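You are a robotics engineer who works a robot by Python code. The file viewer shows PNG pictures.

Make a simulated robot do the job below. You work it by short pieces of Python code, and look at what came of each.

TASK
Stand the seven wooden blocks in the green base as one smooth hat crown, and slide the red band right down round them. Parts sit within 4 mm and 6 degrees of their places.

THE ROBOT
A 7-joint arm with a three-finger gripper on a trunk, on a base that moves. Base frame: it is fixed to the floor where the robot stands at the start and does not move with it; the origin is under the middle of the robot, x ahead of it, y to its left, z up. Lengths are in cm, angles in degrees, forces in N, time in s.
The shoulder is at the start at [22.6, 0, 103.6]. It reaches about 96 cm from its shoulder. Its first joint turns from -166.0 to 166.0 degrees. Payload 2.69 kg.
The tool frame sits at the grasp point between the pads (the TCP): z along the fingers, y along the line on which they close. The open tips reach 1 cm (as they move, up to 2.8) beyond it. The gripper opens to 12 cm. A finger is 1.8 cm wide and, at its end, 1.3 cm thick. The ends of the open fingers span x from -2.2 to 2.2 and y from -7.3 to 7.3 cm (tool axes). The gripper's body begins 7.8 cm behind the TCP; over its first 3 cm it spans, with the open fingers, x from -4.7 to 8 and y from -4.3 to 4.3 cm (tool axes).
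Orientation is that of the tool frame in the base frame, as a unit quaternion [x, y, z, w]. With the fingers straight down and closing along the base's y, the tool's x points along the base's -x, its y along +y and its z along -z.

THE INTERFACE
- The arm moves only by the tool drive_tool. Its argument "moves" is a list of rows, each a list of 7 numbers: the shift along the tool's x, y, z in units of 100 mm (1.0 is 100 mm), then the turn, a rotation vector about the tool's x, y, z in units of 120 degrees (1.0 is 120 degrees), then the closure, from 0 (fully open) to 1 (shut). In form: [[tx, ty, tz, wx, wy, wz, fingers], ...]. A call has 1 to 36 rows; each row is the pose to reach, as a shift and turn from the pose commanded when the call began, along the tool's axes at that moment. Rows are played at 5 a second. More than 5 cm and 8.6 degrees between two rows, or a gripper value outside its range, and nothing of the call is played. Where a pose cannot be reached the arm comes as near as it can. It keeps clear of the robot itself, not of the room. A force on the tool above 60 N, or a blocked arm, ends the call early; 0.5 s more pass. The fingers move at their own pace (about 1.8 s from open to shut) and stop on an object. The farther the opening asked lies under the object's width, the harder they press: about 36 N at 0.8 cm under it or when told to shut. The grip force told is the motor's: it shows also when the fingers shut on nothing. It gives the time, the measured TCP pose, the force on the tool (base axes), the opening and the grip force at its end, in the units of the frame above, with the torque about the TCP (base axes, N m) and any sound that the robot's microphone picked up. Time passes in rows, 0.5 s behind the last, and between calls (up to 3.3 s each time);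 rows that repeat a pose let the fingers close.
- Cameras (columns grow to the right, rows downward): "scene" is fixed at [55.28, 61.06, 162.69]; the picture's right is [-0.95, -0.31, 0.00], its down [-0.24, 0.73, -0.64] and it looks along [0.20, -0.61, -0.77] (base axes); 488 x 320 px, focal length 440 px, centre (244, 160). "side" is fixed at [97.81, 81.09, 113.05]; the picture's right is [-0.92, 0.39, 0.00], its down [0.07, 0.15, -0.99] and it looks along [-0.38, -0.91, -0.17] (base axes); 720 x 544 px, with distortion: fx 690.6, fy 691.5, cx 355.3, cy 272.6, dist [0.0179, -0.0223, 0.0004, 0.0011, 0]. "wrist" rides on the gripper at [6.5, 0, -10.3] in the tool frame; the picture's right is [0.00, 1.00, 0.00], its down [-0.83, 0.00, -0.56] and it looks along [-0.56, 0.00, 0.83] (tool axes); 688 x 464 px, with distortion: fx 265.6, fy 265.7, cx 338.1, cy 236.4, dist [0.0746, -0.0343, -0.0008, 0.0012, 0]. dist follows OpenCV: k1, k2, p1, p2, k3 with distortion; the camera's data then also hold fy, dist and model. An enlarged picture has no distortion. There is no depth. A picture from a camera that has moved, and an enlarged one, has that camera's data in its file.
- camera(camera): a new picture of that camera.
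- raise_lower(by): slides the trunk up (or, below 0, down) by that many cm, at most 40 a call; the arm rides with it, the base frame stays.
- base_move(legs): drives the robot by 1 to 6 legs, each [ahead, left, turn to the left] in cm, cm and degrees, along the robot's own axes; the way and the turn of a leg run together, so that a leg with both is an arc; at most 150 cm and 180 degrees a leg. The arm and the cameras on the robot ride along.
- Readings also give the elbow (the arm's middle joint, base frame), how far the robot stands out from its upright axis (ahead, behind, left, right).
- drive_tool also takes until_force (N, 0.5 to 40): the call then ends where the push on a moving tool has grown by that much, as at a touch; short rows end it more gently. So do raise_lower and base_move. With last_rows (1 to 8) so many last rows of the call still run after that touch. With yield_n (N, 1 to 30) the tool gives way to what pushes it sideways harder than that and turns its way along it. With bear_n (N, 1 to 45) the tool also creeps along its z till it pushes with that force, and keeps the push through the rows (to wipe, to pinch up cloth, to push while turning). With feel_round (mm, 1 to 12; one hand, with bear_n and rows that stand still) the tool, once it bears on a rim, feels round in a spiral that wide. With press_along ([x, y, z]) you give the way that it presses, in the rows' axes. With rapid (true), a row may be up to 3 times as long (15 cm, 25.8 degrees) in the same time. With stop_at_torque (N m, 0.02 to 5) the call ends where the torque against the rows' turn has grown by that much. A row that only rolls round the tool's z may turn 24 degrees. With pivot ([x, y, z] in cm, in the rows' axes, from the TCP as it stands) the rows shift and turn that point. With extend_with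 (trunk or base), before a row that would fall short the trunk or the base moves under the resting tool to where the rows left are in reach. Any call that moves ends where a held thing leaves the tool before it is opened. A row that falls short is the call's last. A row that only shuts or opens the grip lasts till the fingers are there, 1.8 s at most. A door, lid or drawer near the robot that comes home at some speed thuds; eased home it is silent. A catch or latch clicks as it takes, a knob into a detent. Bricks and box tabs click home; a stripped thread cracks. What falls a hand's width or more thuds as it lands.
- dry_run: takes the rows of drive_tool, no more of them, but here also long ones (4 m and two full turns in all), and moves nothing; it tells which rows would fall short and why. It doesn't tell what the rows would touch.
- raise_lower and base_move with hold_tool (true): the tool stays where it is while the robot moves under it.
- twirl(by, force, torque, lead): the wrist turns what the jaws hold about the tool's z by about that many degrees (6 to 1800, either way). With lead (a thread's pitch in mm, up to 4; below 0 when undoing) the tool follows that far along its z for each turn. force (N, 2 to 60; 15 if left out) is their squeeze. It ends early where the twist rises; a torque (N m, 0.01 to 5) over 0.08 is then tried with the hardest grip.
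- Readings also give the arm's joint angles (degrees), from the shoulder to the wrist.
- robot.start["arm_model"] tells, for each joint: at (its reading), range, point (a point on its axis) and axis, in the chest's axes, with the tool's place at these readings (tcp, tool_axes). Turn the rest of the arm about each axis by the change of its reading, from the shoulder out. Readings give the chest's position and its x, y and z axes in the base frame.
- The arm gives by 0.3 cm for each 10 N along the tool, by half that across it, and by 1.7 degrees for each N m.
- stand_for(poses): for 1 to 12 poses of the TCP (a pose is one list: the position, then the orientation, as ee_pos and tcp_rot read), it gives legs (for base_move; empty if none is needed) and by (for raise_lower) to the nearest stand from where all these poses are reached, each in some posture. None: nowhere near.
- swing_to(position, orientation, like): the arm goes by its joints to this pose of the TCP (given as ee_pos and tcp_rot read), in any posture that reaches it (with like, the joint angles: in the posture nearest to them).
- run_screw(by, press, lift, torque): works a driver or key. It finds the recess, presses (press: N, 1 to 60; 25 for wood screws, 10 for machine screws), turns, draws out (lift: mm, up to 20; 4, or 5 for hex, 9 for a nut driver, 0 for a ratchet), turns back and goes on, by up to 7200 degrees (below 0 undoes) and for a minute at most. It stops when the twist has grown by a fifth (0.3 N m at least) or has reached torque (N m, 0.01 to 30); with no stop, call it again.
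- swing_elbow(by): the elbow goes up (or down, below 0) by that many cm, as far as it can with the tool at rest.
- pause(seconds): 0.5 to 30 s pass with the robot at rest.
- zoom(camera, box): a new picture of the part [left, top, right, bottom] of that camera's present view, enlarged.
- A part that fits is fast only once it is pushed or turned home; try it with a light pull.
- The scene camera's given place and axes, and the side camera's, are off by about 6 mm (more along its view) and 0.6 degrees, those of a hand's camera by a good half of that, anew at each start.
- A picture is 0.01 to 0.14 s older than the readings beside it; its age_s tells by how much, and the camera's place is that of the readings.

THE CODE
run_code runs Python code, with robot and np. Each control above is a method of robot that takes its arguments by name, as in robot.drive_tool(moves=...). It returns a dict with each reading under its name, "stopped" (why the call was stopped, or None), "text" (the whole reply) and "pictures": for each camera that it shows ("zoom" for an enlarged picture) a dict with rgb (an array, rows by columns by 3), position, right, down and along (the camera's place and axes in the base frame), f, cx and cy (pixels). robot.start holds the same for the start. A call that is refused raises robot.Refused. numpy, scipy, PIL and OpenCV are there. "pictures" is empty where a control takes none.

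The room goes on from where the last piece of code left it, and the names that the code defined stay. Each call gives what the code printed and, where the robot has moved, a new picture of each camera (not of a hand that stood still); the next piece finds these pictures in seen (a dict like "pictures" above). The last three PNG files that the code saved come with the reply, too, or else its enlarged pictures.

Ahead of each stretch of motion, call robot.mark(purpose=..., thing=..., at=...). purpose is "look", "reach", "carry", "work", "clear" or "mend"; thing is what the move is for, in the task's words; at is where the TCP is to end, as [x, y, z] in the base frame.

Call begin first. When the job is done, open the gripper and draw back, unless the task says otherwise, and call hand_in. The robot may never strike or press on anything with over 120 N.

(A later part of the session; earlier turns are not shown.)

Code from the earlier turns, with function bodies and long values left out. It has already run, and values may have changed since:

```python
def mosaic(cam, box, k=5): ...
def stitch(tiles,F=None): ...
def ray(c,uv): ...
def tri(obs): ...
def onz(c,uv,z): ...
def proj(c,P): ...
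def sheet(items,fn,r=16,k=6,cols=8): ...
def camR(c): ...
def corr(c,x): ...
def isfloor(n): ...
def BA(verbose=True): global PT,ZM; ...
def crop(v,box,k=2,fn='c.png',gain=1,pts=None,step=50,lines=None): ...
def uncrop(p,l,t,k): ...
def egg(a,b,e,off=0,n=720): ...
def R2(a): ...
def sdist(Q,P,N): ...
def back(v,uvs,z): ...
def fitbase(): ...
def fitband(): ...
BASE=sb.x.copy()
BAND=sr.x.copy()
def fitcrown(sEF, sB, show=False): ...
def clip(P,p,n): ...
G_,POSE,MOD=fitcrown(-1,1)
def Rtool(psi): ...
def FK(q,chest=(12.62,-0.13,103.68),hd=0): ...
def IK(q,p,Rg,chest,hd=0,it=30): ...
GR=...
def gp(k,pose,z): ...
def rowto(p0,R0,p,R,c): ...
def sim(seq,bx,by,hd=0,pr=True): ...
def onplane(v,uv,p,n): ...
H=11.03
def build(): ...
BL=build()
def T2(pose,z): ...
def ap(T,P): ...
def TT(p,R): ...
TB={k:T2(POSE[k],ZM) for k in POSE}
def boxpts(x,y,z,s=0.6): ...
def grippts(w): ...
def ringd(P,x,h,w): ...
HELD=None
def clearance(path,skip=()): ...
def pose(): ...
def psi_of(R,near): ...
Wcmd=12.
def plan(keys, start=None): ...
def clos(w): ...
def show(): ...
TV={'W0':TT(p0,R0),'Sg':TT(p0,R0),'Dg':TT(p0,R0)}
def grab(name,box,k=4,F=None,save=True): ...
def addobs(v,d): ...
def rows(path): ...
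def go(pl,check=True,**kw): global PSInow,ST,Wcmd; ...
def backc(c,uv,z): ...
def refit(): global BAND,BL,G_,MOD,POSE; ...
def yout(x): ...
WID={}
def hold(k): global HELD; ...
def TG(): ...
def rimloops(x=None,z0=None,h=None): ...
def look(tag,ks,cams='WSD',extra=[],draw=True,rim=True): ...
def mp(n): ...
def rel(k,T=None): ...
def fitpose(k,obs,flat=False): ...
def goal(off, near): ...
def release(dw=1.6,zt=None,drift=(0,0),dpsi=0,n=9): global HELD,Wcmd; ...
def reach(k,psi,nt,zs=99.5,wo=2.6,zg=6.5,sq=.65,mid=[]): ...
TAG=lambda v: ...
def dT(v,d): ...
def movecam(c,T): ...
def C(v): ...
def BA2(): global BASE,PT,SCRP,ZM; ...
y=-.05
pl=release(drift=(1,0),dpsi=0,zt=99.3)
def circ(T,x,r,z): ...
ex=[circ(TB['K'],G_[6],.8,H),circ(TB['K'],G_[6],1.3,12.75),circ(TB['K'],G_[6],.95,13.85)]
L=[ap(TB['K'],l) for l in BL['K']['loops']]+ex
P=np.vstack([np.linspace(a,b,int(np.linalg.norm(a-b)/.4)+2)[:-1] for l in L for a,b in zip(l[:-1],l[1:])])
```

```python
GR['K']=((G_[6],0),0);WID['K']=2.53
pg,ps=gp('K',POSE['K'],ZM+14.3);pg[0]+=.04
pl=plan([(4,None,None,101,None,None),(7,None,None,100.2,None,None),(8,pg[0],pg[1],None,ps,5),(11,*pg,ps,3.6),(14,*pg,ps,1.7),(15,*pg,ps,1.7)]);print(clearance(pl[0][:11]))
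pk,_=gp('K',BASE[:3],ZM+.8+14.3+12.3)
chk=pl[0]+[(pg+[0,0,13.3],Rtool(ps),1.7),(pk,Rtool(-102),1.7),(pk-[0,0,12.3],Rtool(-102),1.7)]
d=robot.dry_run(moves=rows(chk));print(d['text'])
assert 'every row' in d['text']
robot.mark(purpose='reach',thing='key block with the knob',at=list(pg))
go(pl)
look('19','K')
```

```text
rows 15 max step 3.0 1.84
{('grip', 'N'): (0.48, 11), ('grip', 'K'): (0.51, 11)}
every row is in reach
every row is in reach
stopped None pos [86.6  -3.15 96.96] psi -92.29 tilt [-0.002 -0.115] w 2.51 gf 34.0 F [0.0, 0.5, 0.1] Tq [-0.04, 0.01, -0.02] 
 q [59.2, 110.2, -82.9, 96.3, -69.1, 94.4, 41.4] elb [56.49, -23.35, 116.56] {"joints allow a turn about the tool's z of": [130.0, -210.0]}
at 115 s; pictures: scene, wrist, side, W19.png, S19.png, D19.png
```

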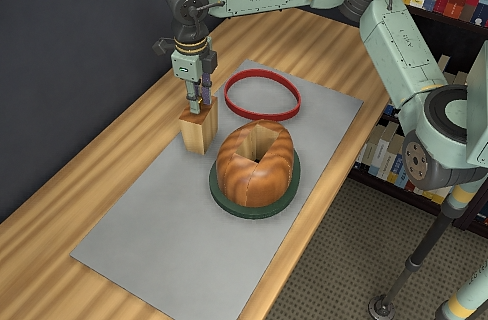

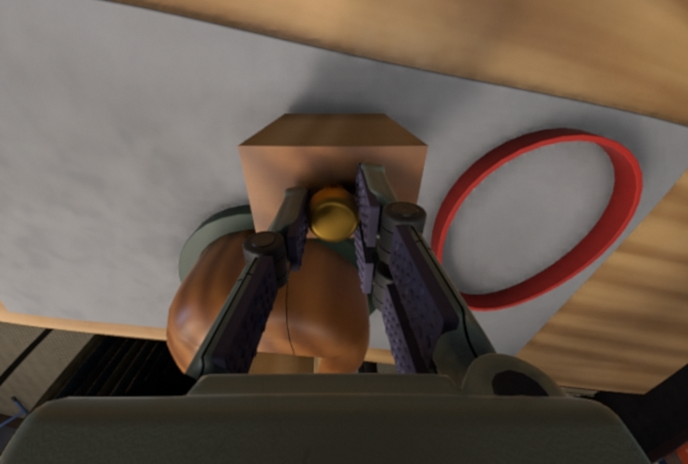

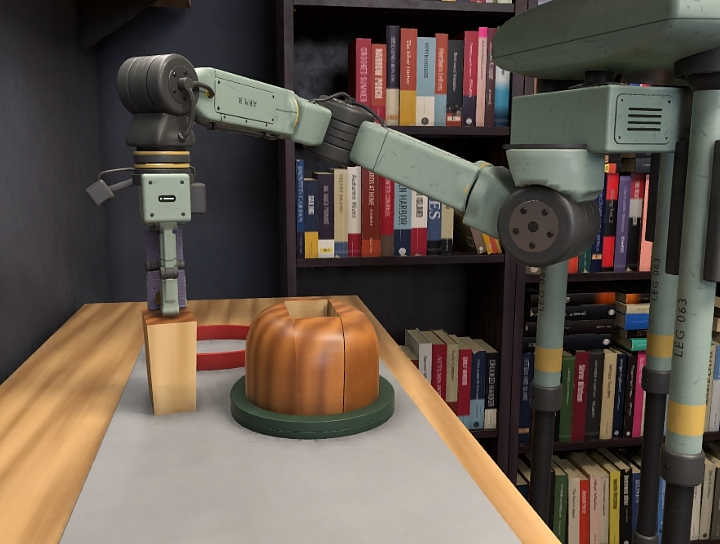

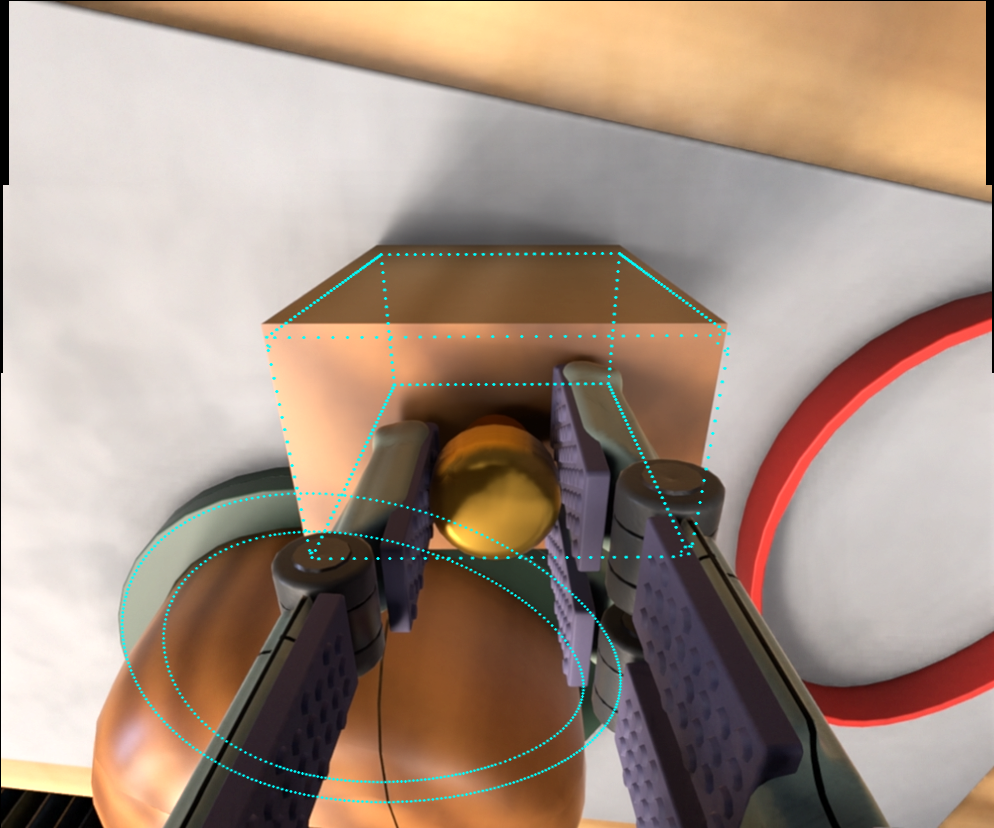

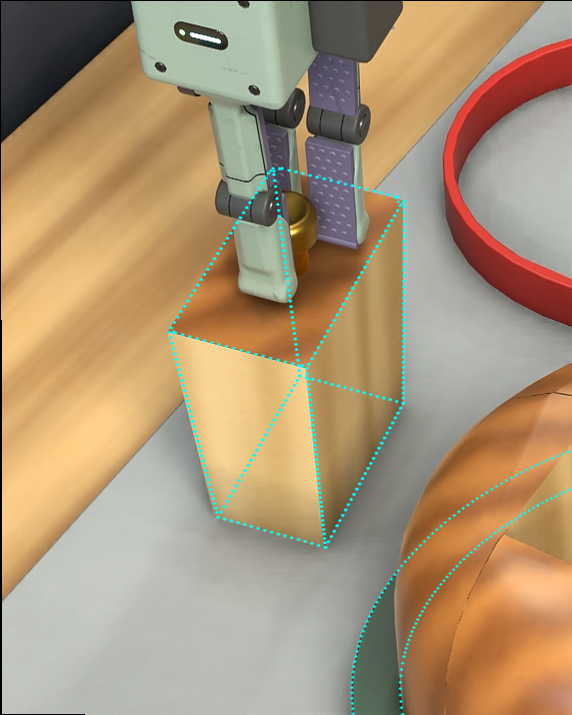

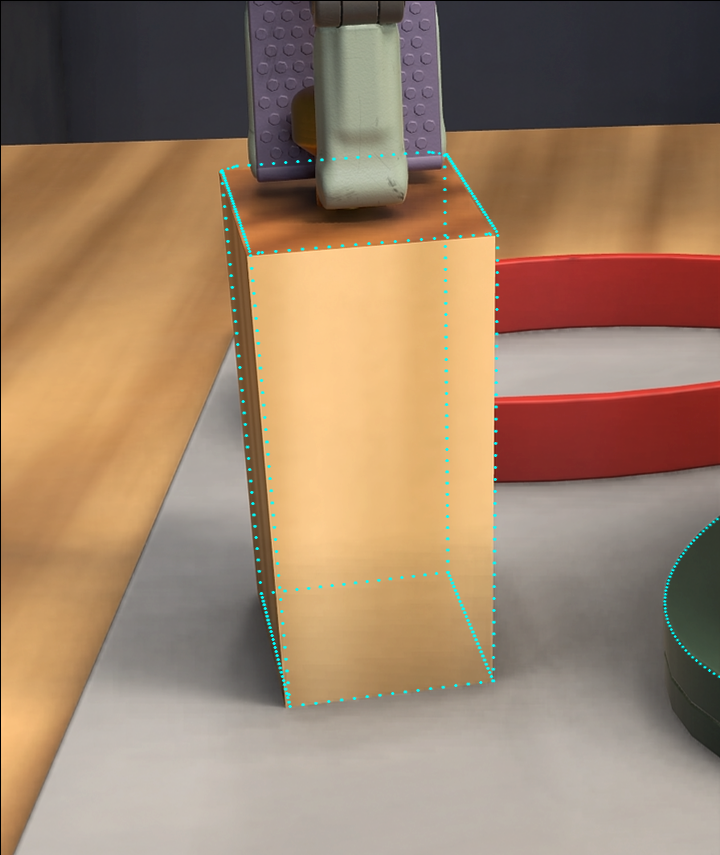

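```python
del TB['N'];hold('K')
p,R=pose();g=goal([0,0,12.0],-102);print(g)
pl=plan([(2,p[0],p[1],p[2]+1.3,psi_of(R,-92),None),(7,p[0]-1.2,p[1]+.7,p[2]+11,None,None),(11,None,None,p[2]+14,None,None),(17,None,None,p[2]+13.7,None,None),(20,*g,Wcmd)])
c=clearance(pl[0]);print(c)
assert min(v[0] for v in c.values())>.7
robot.mark(purpose='carry',thing='key block with the knob',at=list(goal([0,0,0],-102)[:3]))
go(pl)
look('20','KC')
```

```text
(70.72318927201276, 3.5118216807399896, 109.76272545459777, -102.53686237815761)
rows 20 max step 2.42 0.85
{('held', 'A'): (0.96, 20), ('held', 'G'): (0.97, 20), ('held', 'B'): (0.96, 20), ('held', 'C'): (1.01, 20), ('held', 'E'): (0.98, 20), ('held', 'F'): (0.96, 20)}
every row is in reach
stopped None pos [ 70.85   3.29 110.01] psi -102.17 tilt [-0.216  0.138] w 2.51 gf 34.6 F [-0.2, 0.0, -2.6] Tq [0.01, -0.04, -0.02] 
 q [68.7, 116.4, -56.5, 113.3, -50.8, 106.0, 70.6] elb [50.62, -24.21, 121.73] {"joints allow a turn about the tool's z of": [10.0, -250.0]}
at 120 s; pictures: scene, wrist, side, W20.png, S20.png, D20.png
```

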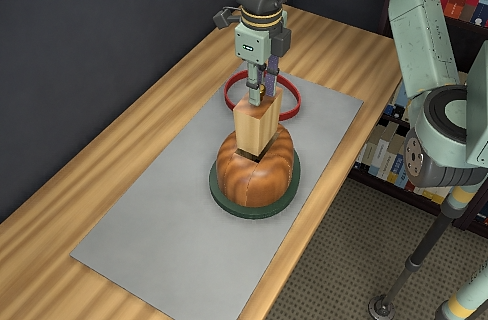

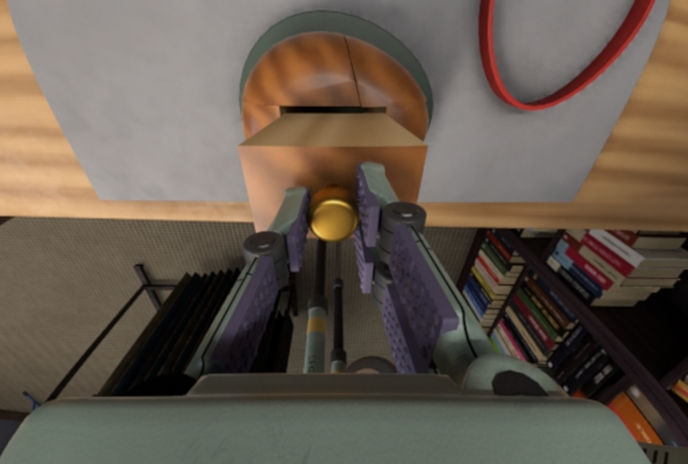

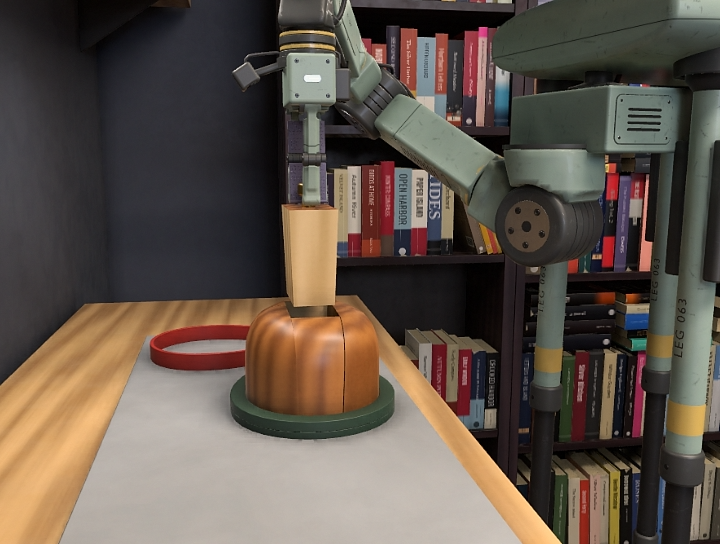

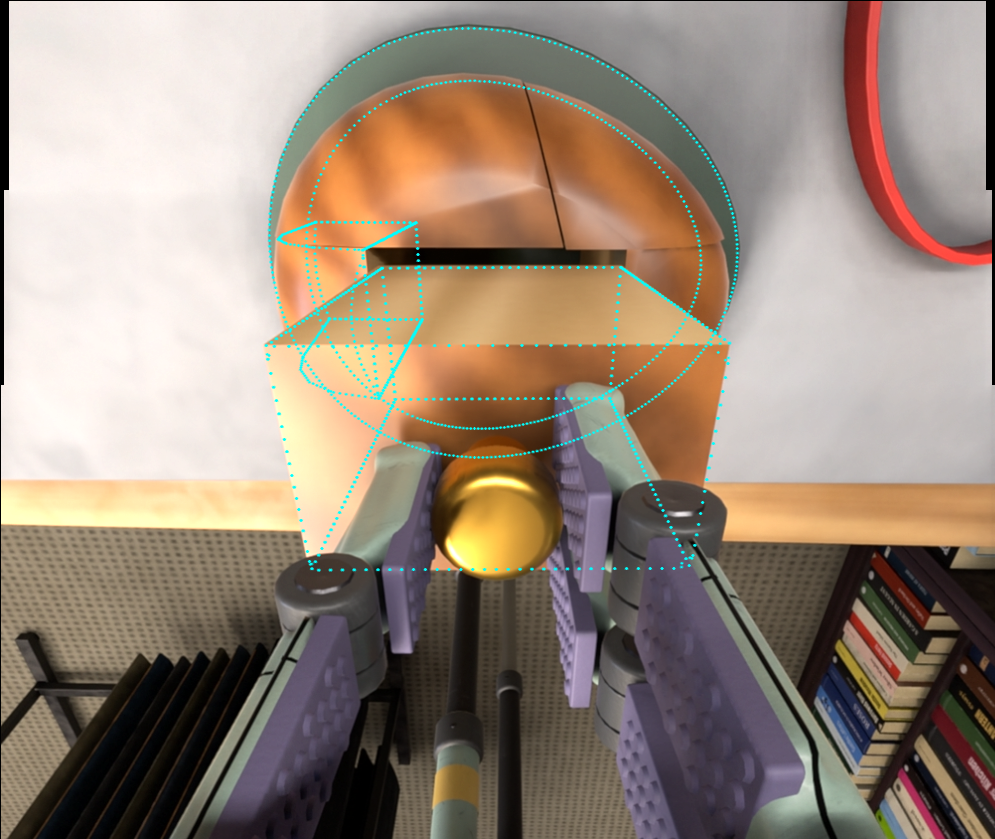

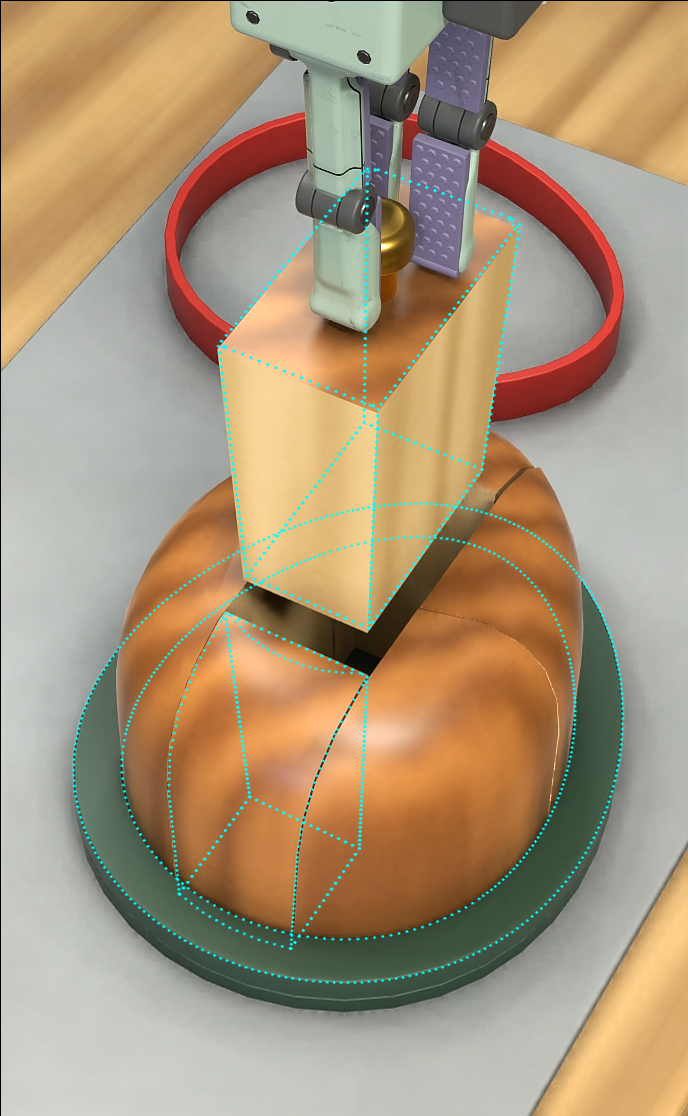

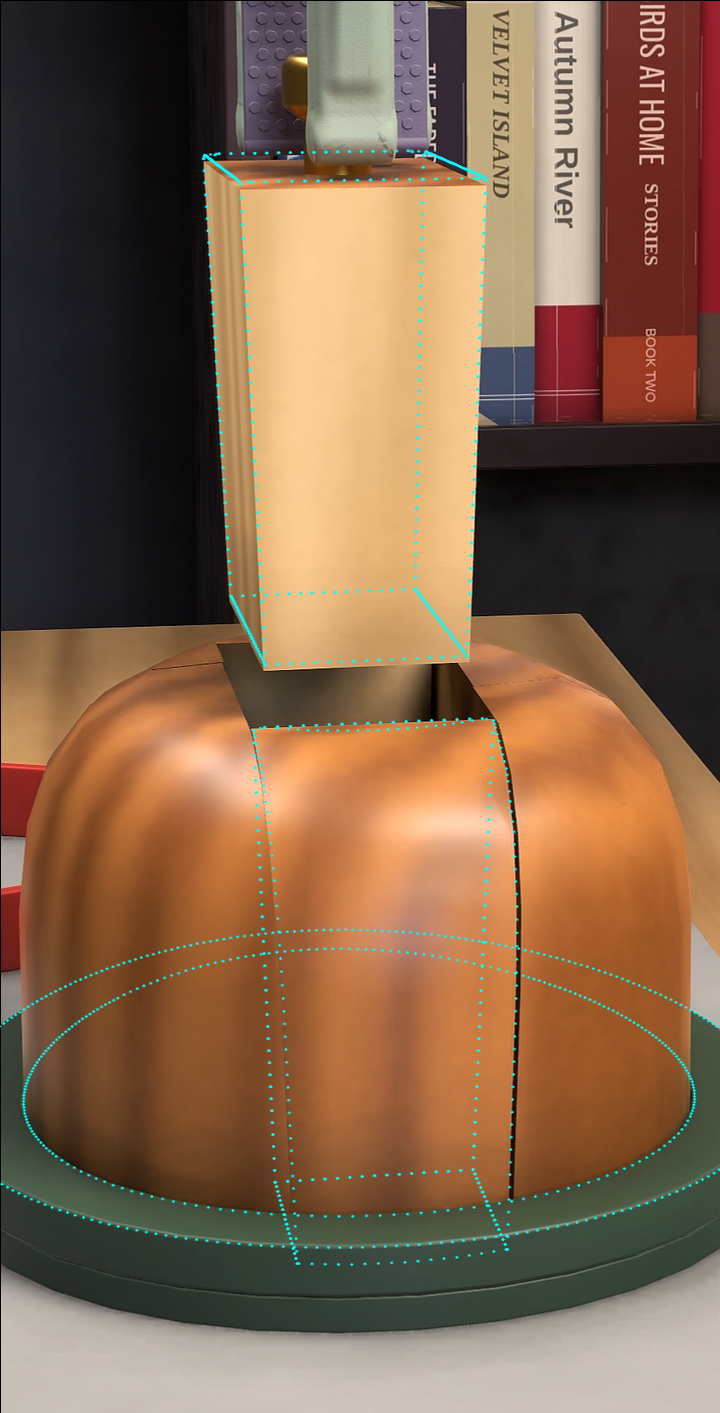

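```python
fitpose('K',{'S20':{'t1':(218,348),'t2':(376,412),'t3':(519,229),'b1':(244,580),'b2':(367,633),'b3':(482,472)},'D20':{'t1':(240,188),'t2':(487,184),'t4':(203,160),'b1':(264,670),'b2':(469,661),'b4':(230,600)}})
o=[-.02,-.02]
pl=plan([(2,*goal(o+[11.2],-102),None),(13,*goal(o+[1.2],-102),None),(15,*goal(o+[.35],-102),None),(19,*goal(o+[-.4],-102),Wcmd)]);print(clearance(pl[0][:16]))
go(pl,until_force=8)
print(rel('K',TT(*pose())@HELD[1]))
look('21','KBC',draw=False)
```

```text
K delta [-0.082 -0.005 -0.129  0.06   0.046 -0.052] res [-1.   0.9  0.4  0.5 -0.  -2.9  1.1 -0.5 -0.1 -1.2 -1.7  1.4  0.6 -0.5 -0.4 -0.5  0.9 -1.   1.   0.5 -1.8  0.9  1.3  1.5] rel (array([ 0.08,  0.11, 12.12]), array([-0.18,  0.25,  0.31]))
rows 19 max step 1.09 0.16
{('held', 'A'): (0.15, 16), ('held', 'B'): (0.02, 16), ('held', 'C'): (0.09, 16), ('held', 'E'): (-0.01, 16), ('held', 'F'): (0.09, 16), ('held', 'G'): (0.08, 16), ('grip', 'A'): (0.91, 16), ('grip', 'B'): (2.01, 16), ('grip', 'C'): (2.34, 16), ('grip', 'E'): (1.69, 16), ('grip', 'F'): (0.63, 16), ('grip', 'G'): (0.82, 16)}
every row is in reach
stopped stopped in row 19: the force on the tool changed by as much as was asked; the commanded pose now lies on the row's line, as far along as the tool got pos [70.74  3.55 97.83] psi -102.52 tilt [-0.101  0.126] w 2.51 gf 34.2 F [-0.2, 0.1, -1.8] Tq [-0.07, 0.0, -0.02] 
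 q [70.0, 109.3, -68.3, 127.0, -61.4, 94.6, 74.3] elb [51.08, -26.54, 116.85] {"joints allow a turn about the tool's z of": [40.0, -250.0], 'stopped in row 19': "the force on the tool changed by as much as was asked; the commanded pose now lies on the row's line, as far along as the tool got"}
(array([-0.15, -0.02, -0.06]), array([-0.07,  0.26, -0.03]))
at 126 s; pictures: scene, wrist, side, W21.png, S21.png, D21.png
```

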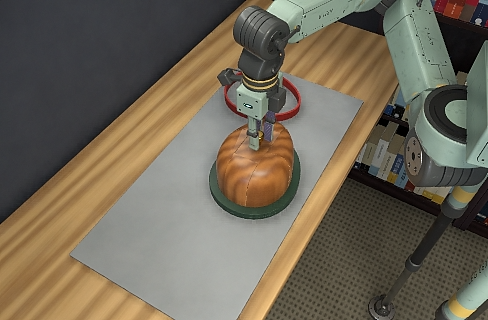

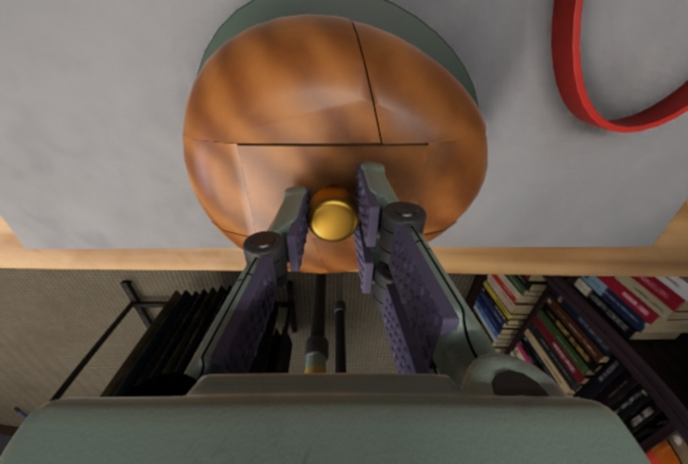

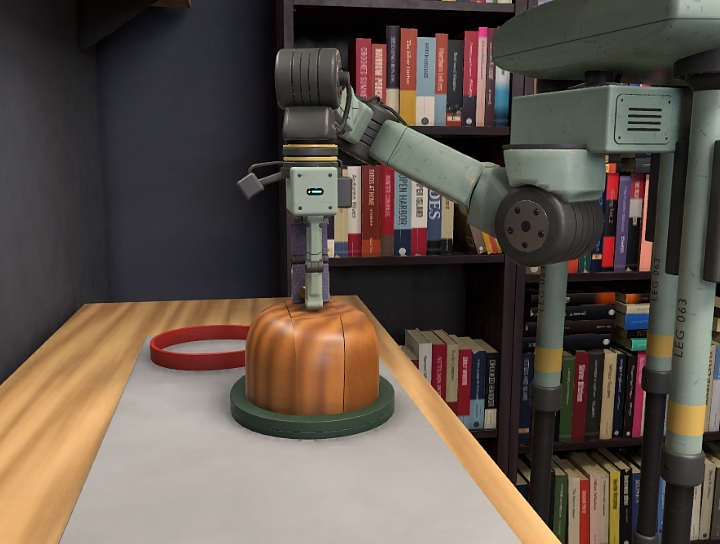

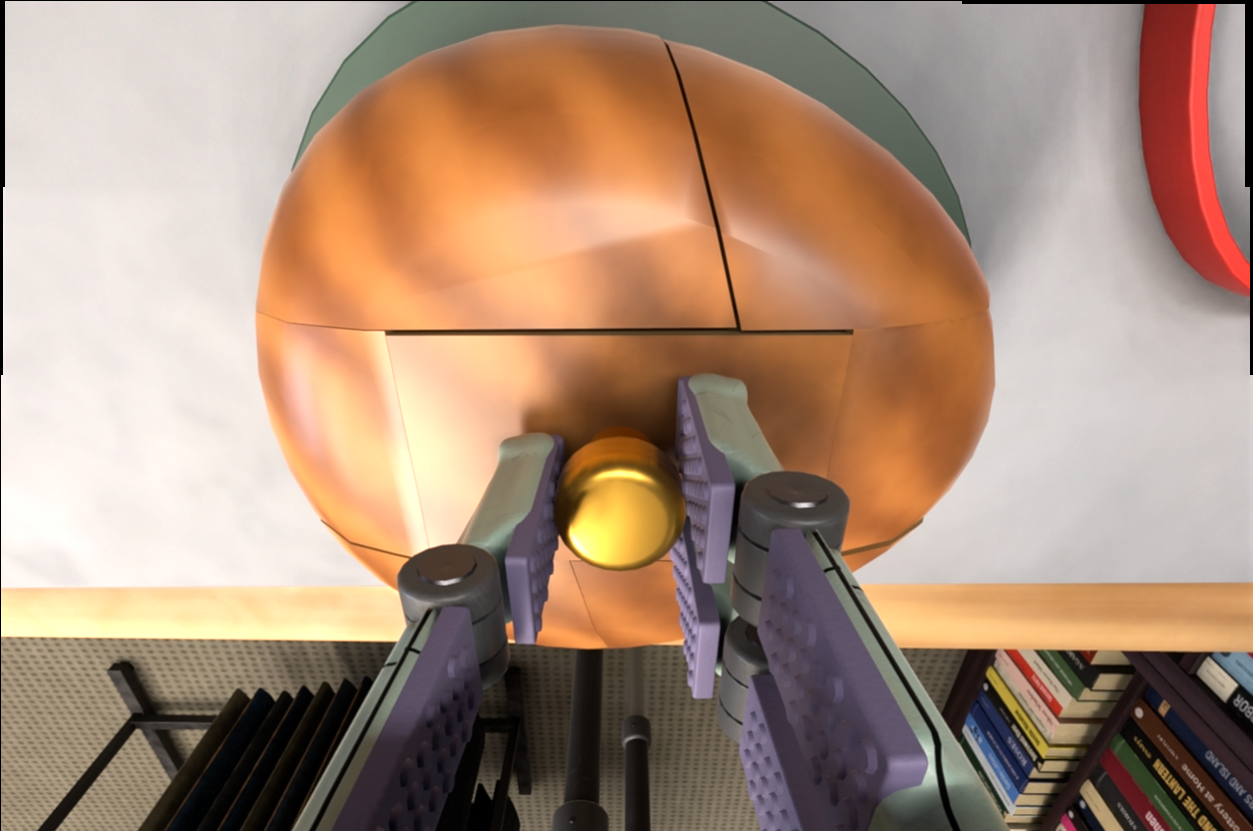

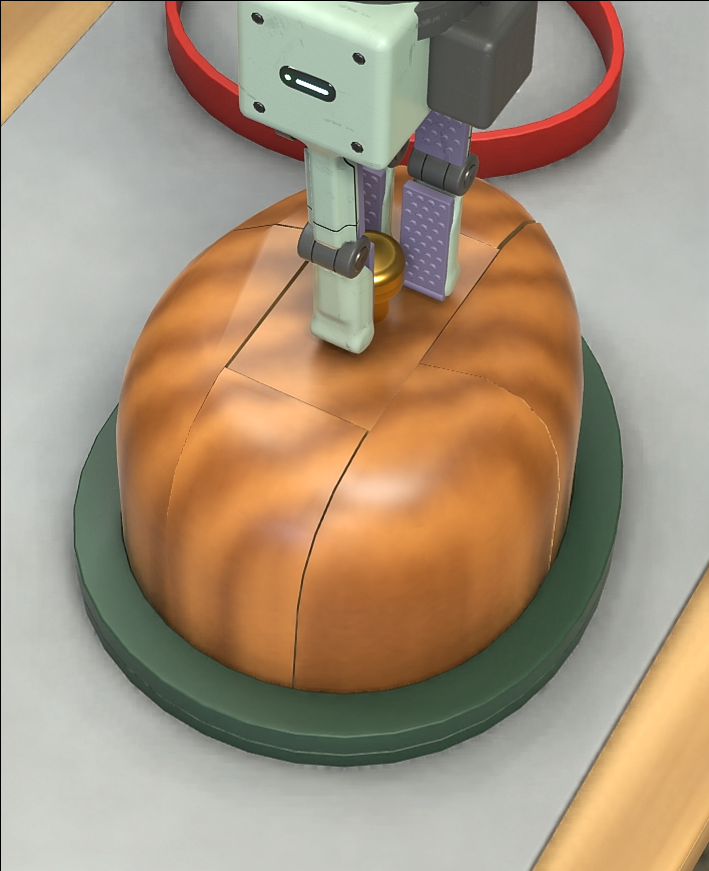

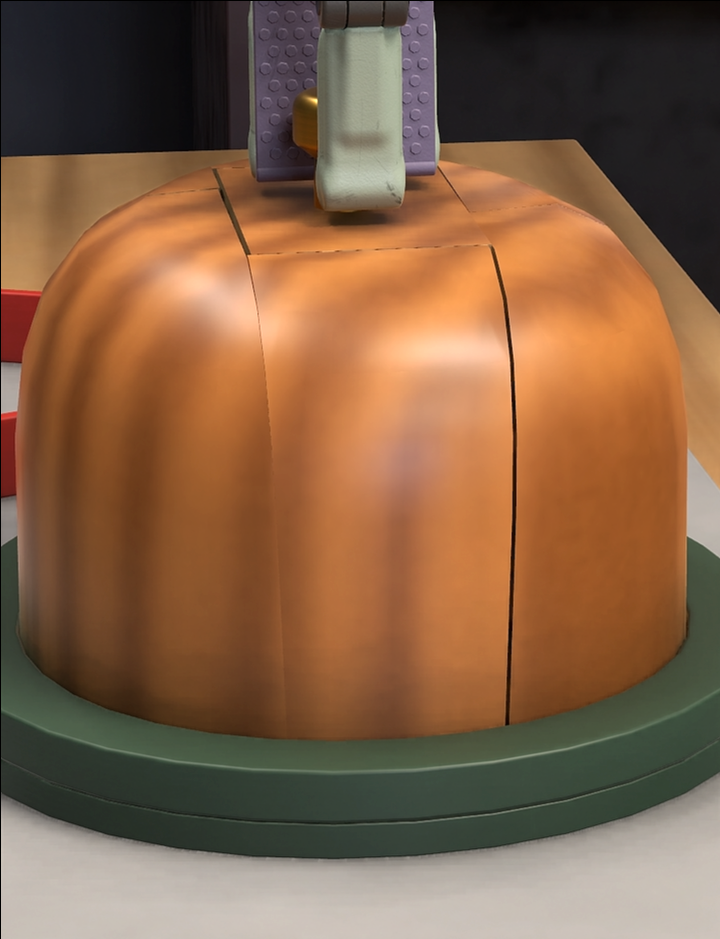

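```python
pl=release(dw=1.2,zt=101.7,drift=(.15,-.4),n=7)
robot.mark(purpose='clear',thing='key block with the knob',at=list(pl[0][-1][0]))
go(pl);TB['N']=TB['K']
print('tip check',[ (TV['D19'][:3,:3].T@(onplane('D19',uv,ap(TV['D19'],[0,1.25,0]),TV['D19'][:3,1])-TV['D19'][:3,3])) for uv in [(260,182),(440,169)]])
Ei,Ni=egg(*BAND[3:6],n=80);Eo=Ei+Ni*BAND[6]
cl=lambda E,z:np.c_[np.vstack([E,E[:1]]),np.full(len(E)+1,z)]
lo=[cl(Ei,0),cl(Eo,0),cl(Ei,BAND[7]),cl(Eo,BAND[7])]
BL['band']=dict(v=np.vstack(lo),pts=np.vstack(lo),loops=lo)
for i in (0,22,40,58):
    m=(Ei[i]+Eo[i])/2;a=np.degrees(np.arctan2(Ni[i,1],Ni[i,0]));out=[]
    for zt in (9.2,9.5,9.8,10.1,10.4):
        P=ap(TG()@TT([*m,zt+2.5],Rtool(a)),grippts(.5));out.append(min((ap(np.linalg.inv(TB[k]),P)@BL[k]['eq'][:,:3].T+BL[k]['eq'][:,3]).max(1).min() for k in TB))
    print(i,m,round(a,1),np.round(out,2))
TB['band']=T2(BAND[:3],ZM);look('22',['band'],rim=False);del TB['band']
```

```text
rows 7 max step 1.28 0.0
{('grip', 'A'): (0.88, 3), ('grip', 'B'): (1.46, 4), ('grip', 'C'): (1.56, 4), ('grip', 'E'): (1.71, 1), ('grip', 'F'): (0.52, 1), ('grip', 'G'): (0.79, 1), ('grip', 'K'): (0.45, 3)}
every row is in reach
stopped None pos [ 70.69   3.13 101.58] psi -102.63 tilt [0.253 0.203] w 3.99 gf 0.1 F [0.2, -0.6, -0.6] Tq [-0.02, -0.04, 0.01] 
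 q [70.7, 111.4, -63.8, 123.7, -57.7, 97.8, 72.8] elb [50.24, -26.32, 118.36] {"joints allow a turn about the tool's z of": [30.0, -250.0]}
tip check [array([2.249, 1.25 , 2.849]), array([-2.016,  1.25 ,  2.852])]
0 [10.103  0.   ] -0.0 [-0.19  0.02  0.24  0.46  0.67]
22 [-1.547  8.276] 90.7 [-0.43 -0.23 -0.04  0.15  0.35]
40 [-10.103   0.   ] -180.0 [-0.22  0.    0.22  0.43  0.65]
58 [-1.547 -8.276] -90.7 [-0.34 -0.14  0.04  0.17  0.37]
at 128 s; pictures: scene, wrist, side, W22.png, S22.png, D22.png
```

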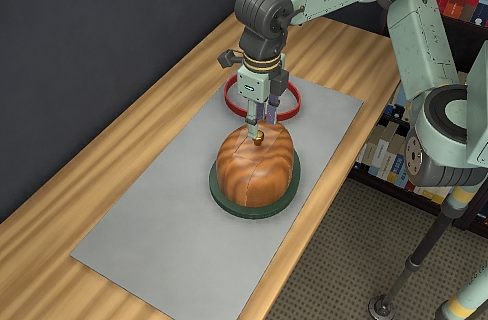

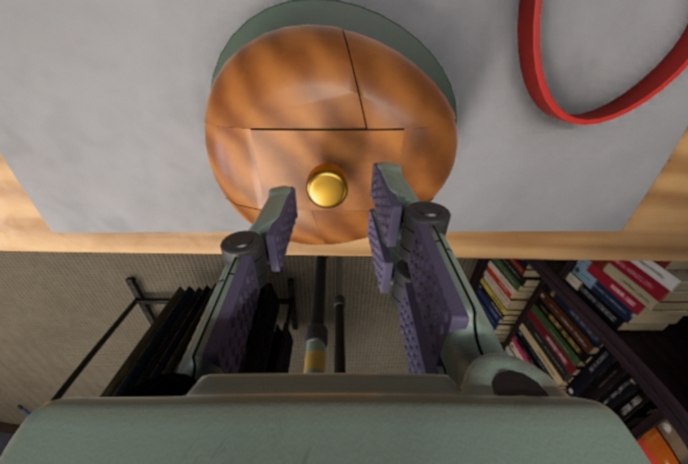

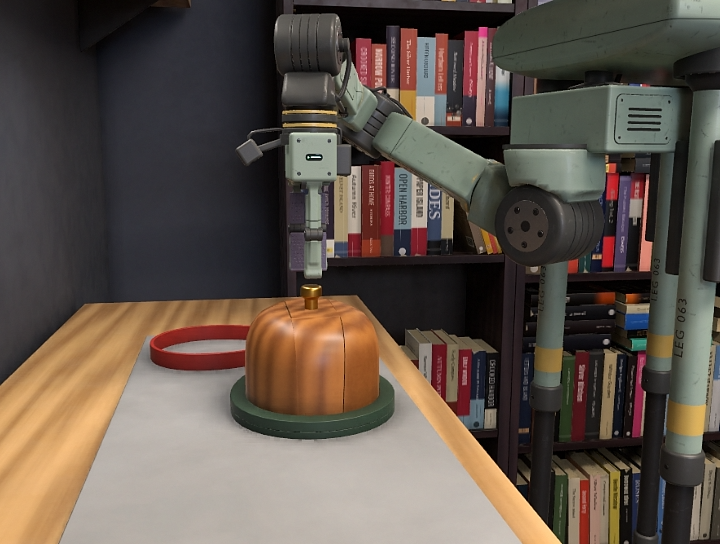

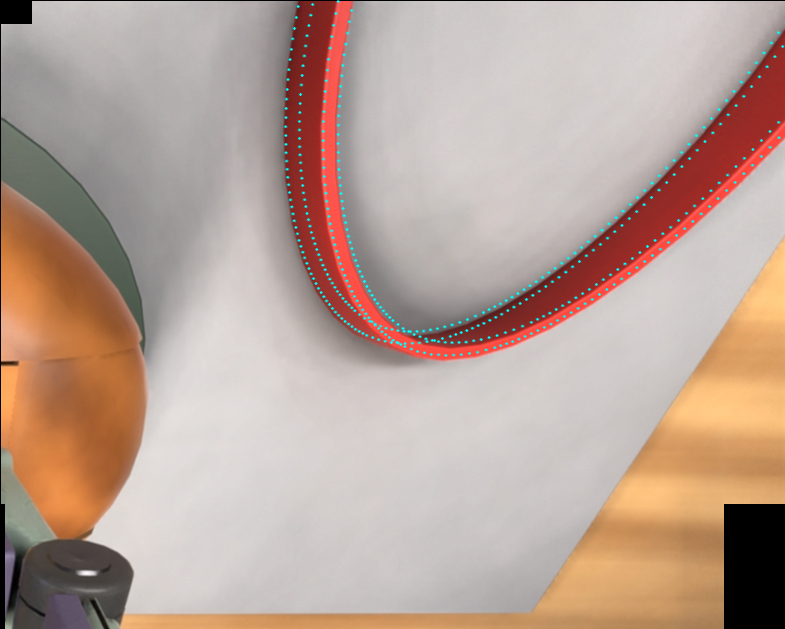

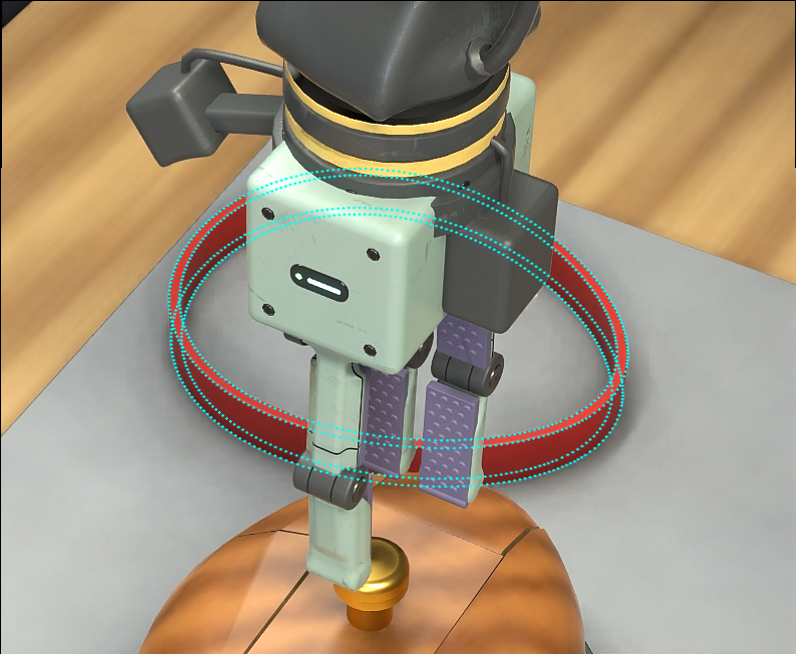

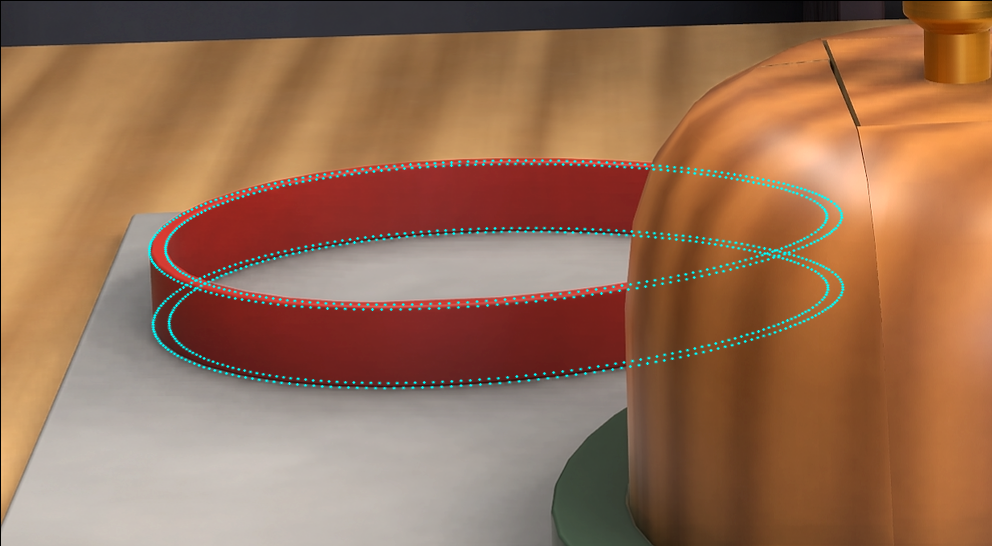

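```python
GR['band']=((10.07,0),0)
pg,ps=gp('band',BAND[:3],ZM+3.75);ps-=360
pl=plan([(2,None,None,101.6,-110,None),(7,68.5,-10,99.5,None,None),(12,None,None,None,ps+8,None),(14,pg[0],pg[1],89.5,ps,2.8),(17,*pg,ps,1.8),(20,*pg,ps,0),(21,*pg,ps,0)]);c=clearance(pl[0][:17]);print(c)
assert min(v[0] for v in c.values())>.5
robot.mark(purpose='reach',thing='red band',at=list(pg))
go(pl)
TB['band']=T2(BAND[:3],ZM);hold('band');del TB['band']
look('23',['band'],rim=False)
```

```text
rows 21 max step 2.58 8.85
{('grip', 'N'): (1.09, 4), ('grip', 'band'): (0.6, 17)}
every row is in reach
Traceback (most recent call last):
  File "code52", line 7, in <module>
    go(pl)
    ~~^^^^
  File "code19", line 28, in go
    ST=robot.drive_tool(moves=m,**kw);PSInow=ps;Wcmd=path[-1][2];show()
Refused: row 7 steps farther than a row can; nothing moved
at 128 s; pictures: scene, wrist, side
```

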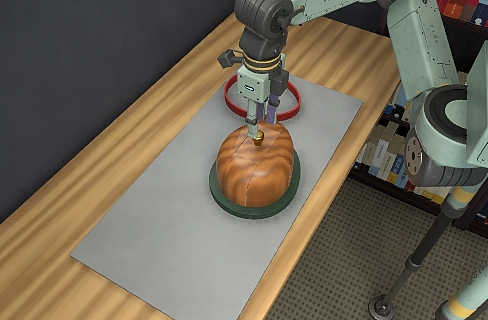

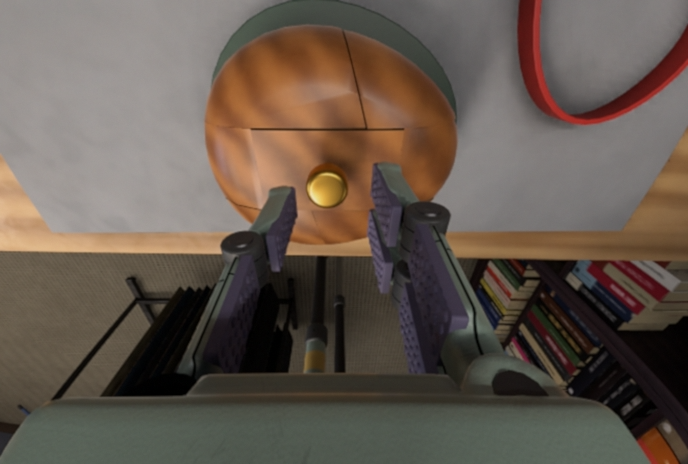

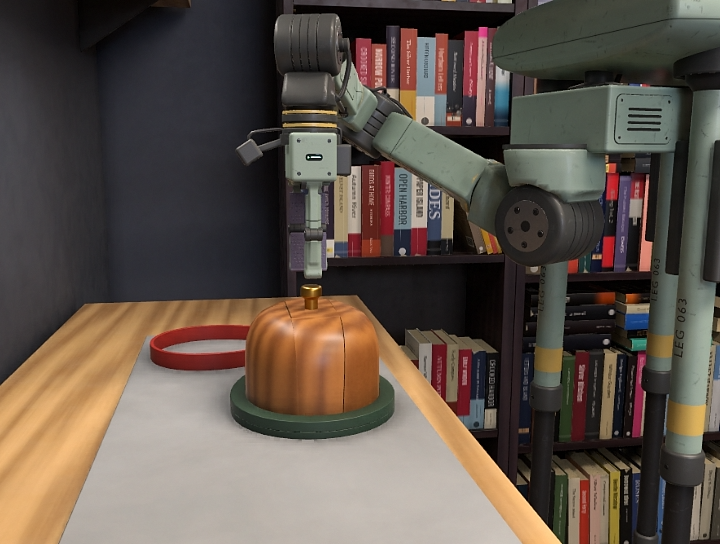

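```python
pl=plan([(2,None,None,101.7,-111,None),(7,68.5,-9.5,99.8,None,None),(13,None,None,None,ps+8,None),(15,pg[0],pg[1],89.5,ps,2.8),(18,*pg,ps,1.8),(21,*pg,ps,0),(22,*pg,ps,0)]);c=clearance(pl[0][:18]);print(c)
assert min(v[0] for v in c.values())>.5
go(pl)
TB['band']=T2(BAND[:3],ZM);hold('band');del TB['band']
look('23',['band'],rim=False)
```

```text
rows 22 max step 2.48 7.68
{('grip', 'N'): (1.21, 4), ('grip', 'band'): (0.6, 18)}
every row is in reach
stopped None pos [ 67.25 -19.41  86.49] psi -193.32 tilt [-0.232  0.109] w 0.61 gf 8.9 F [-0.5, -0.9, 0.1] Tq [-0.02, 0.0, -0.04] 
 q [101.6, 107.6, -88.2, 125.7, -74.5, 81.5, 126.3] elb [33.16, -30.32, 114.48] {"joints allow a turn about the tool's z of": [40.0, -300.0]}
at 138 s; pictures: scene, wrist, side, W23.png, S23.png, D23.png
```

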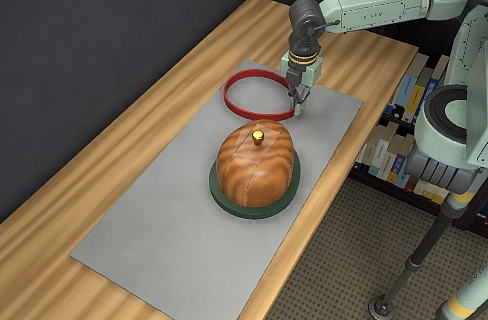

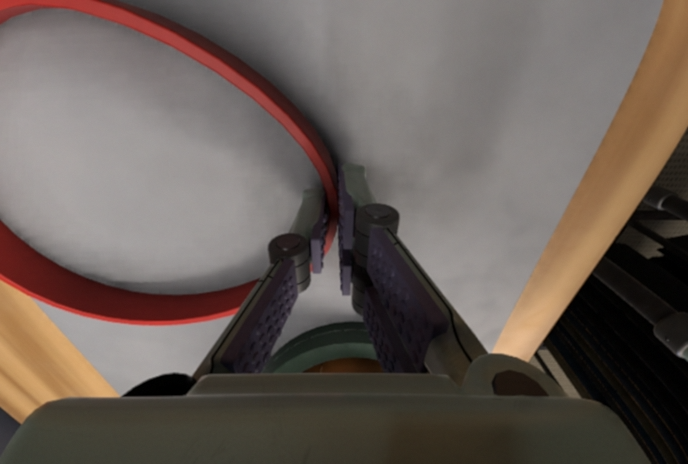

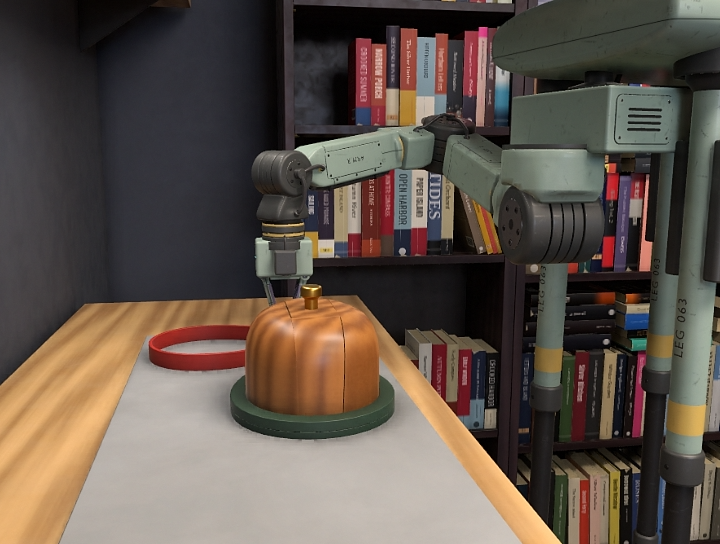

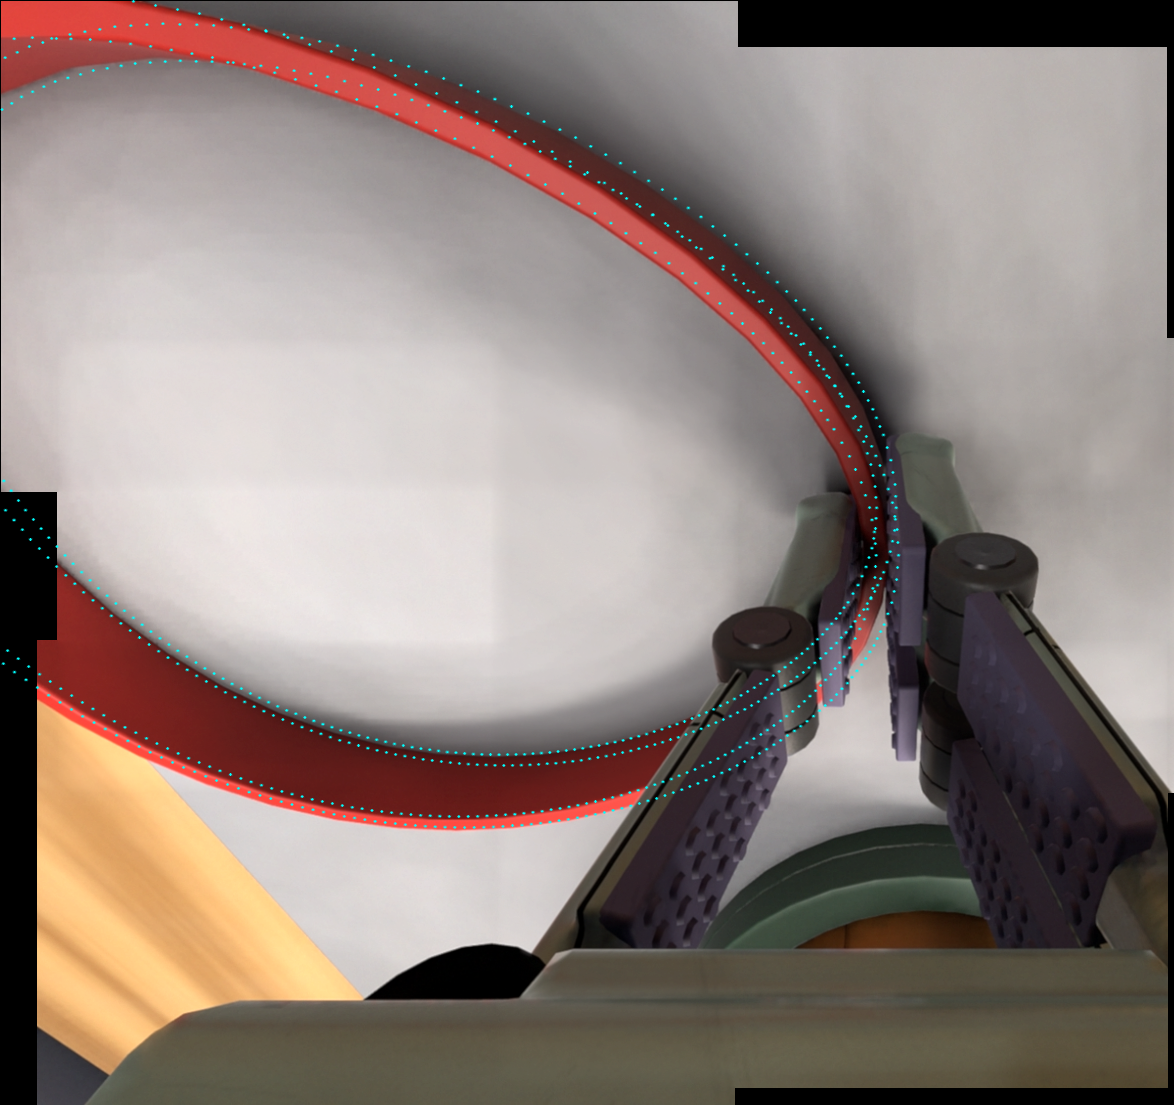

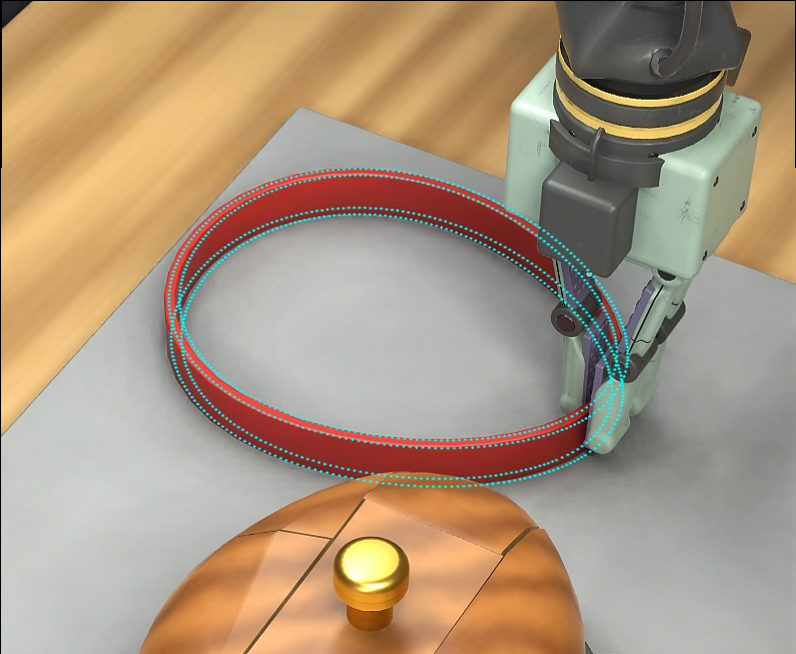

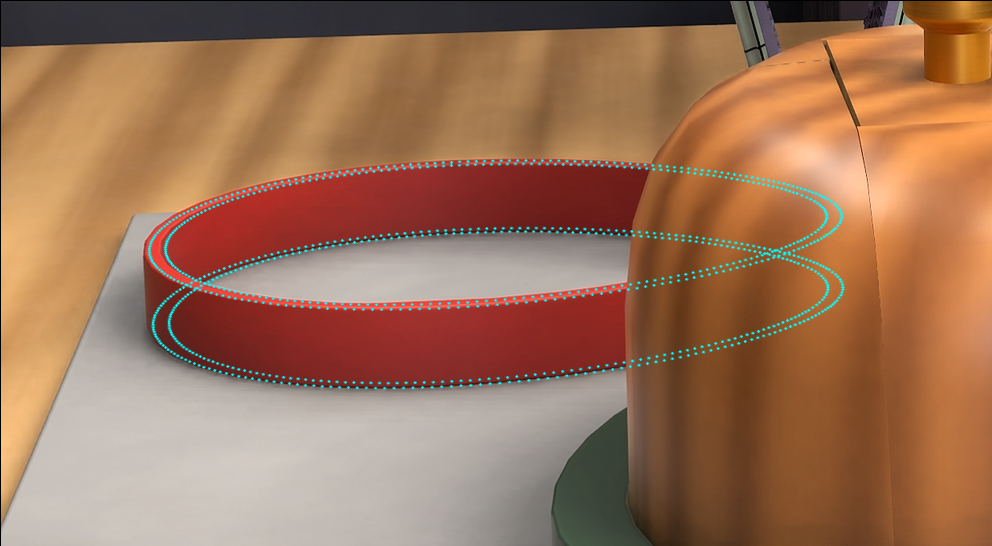

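```python
r=robot.camera(camera='wrist');print(r['text'])
if 'gripper_force' not in r:
    ST=robot.pause(seconds=0.5);show()
```

```text
taken
stopped None pos [ 67.25 -19.41  86.49] psi -193.32 tilt [-0.232  0.109] w 0.61 gf 8.9 F [0.3, -0.3, -0.3] Tq [0.0, -0.02, -0.03] 
 q [101.6, 107.6, -88.2, 125.7, -74.5, 81.5, 126.3] elb [33.16, -30.32, 114.48] {'mean force': [-0.32, -0.31, 0.03]}
at 139 s; pictures: scene, wrist, side
```

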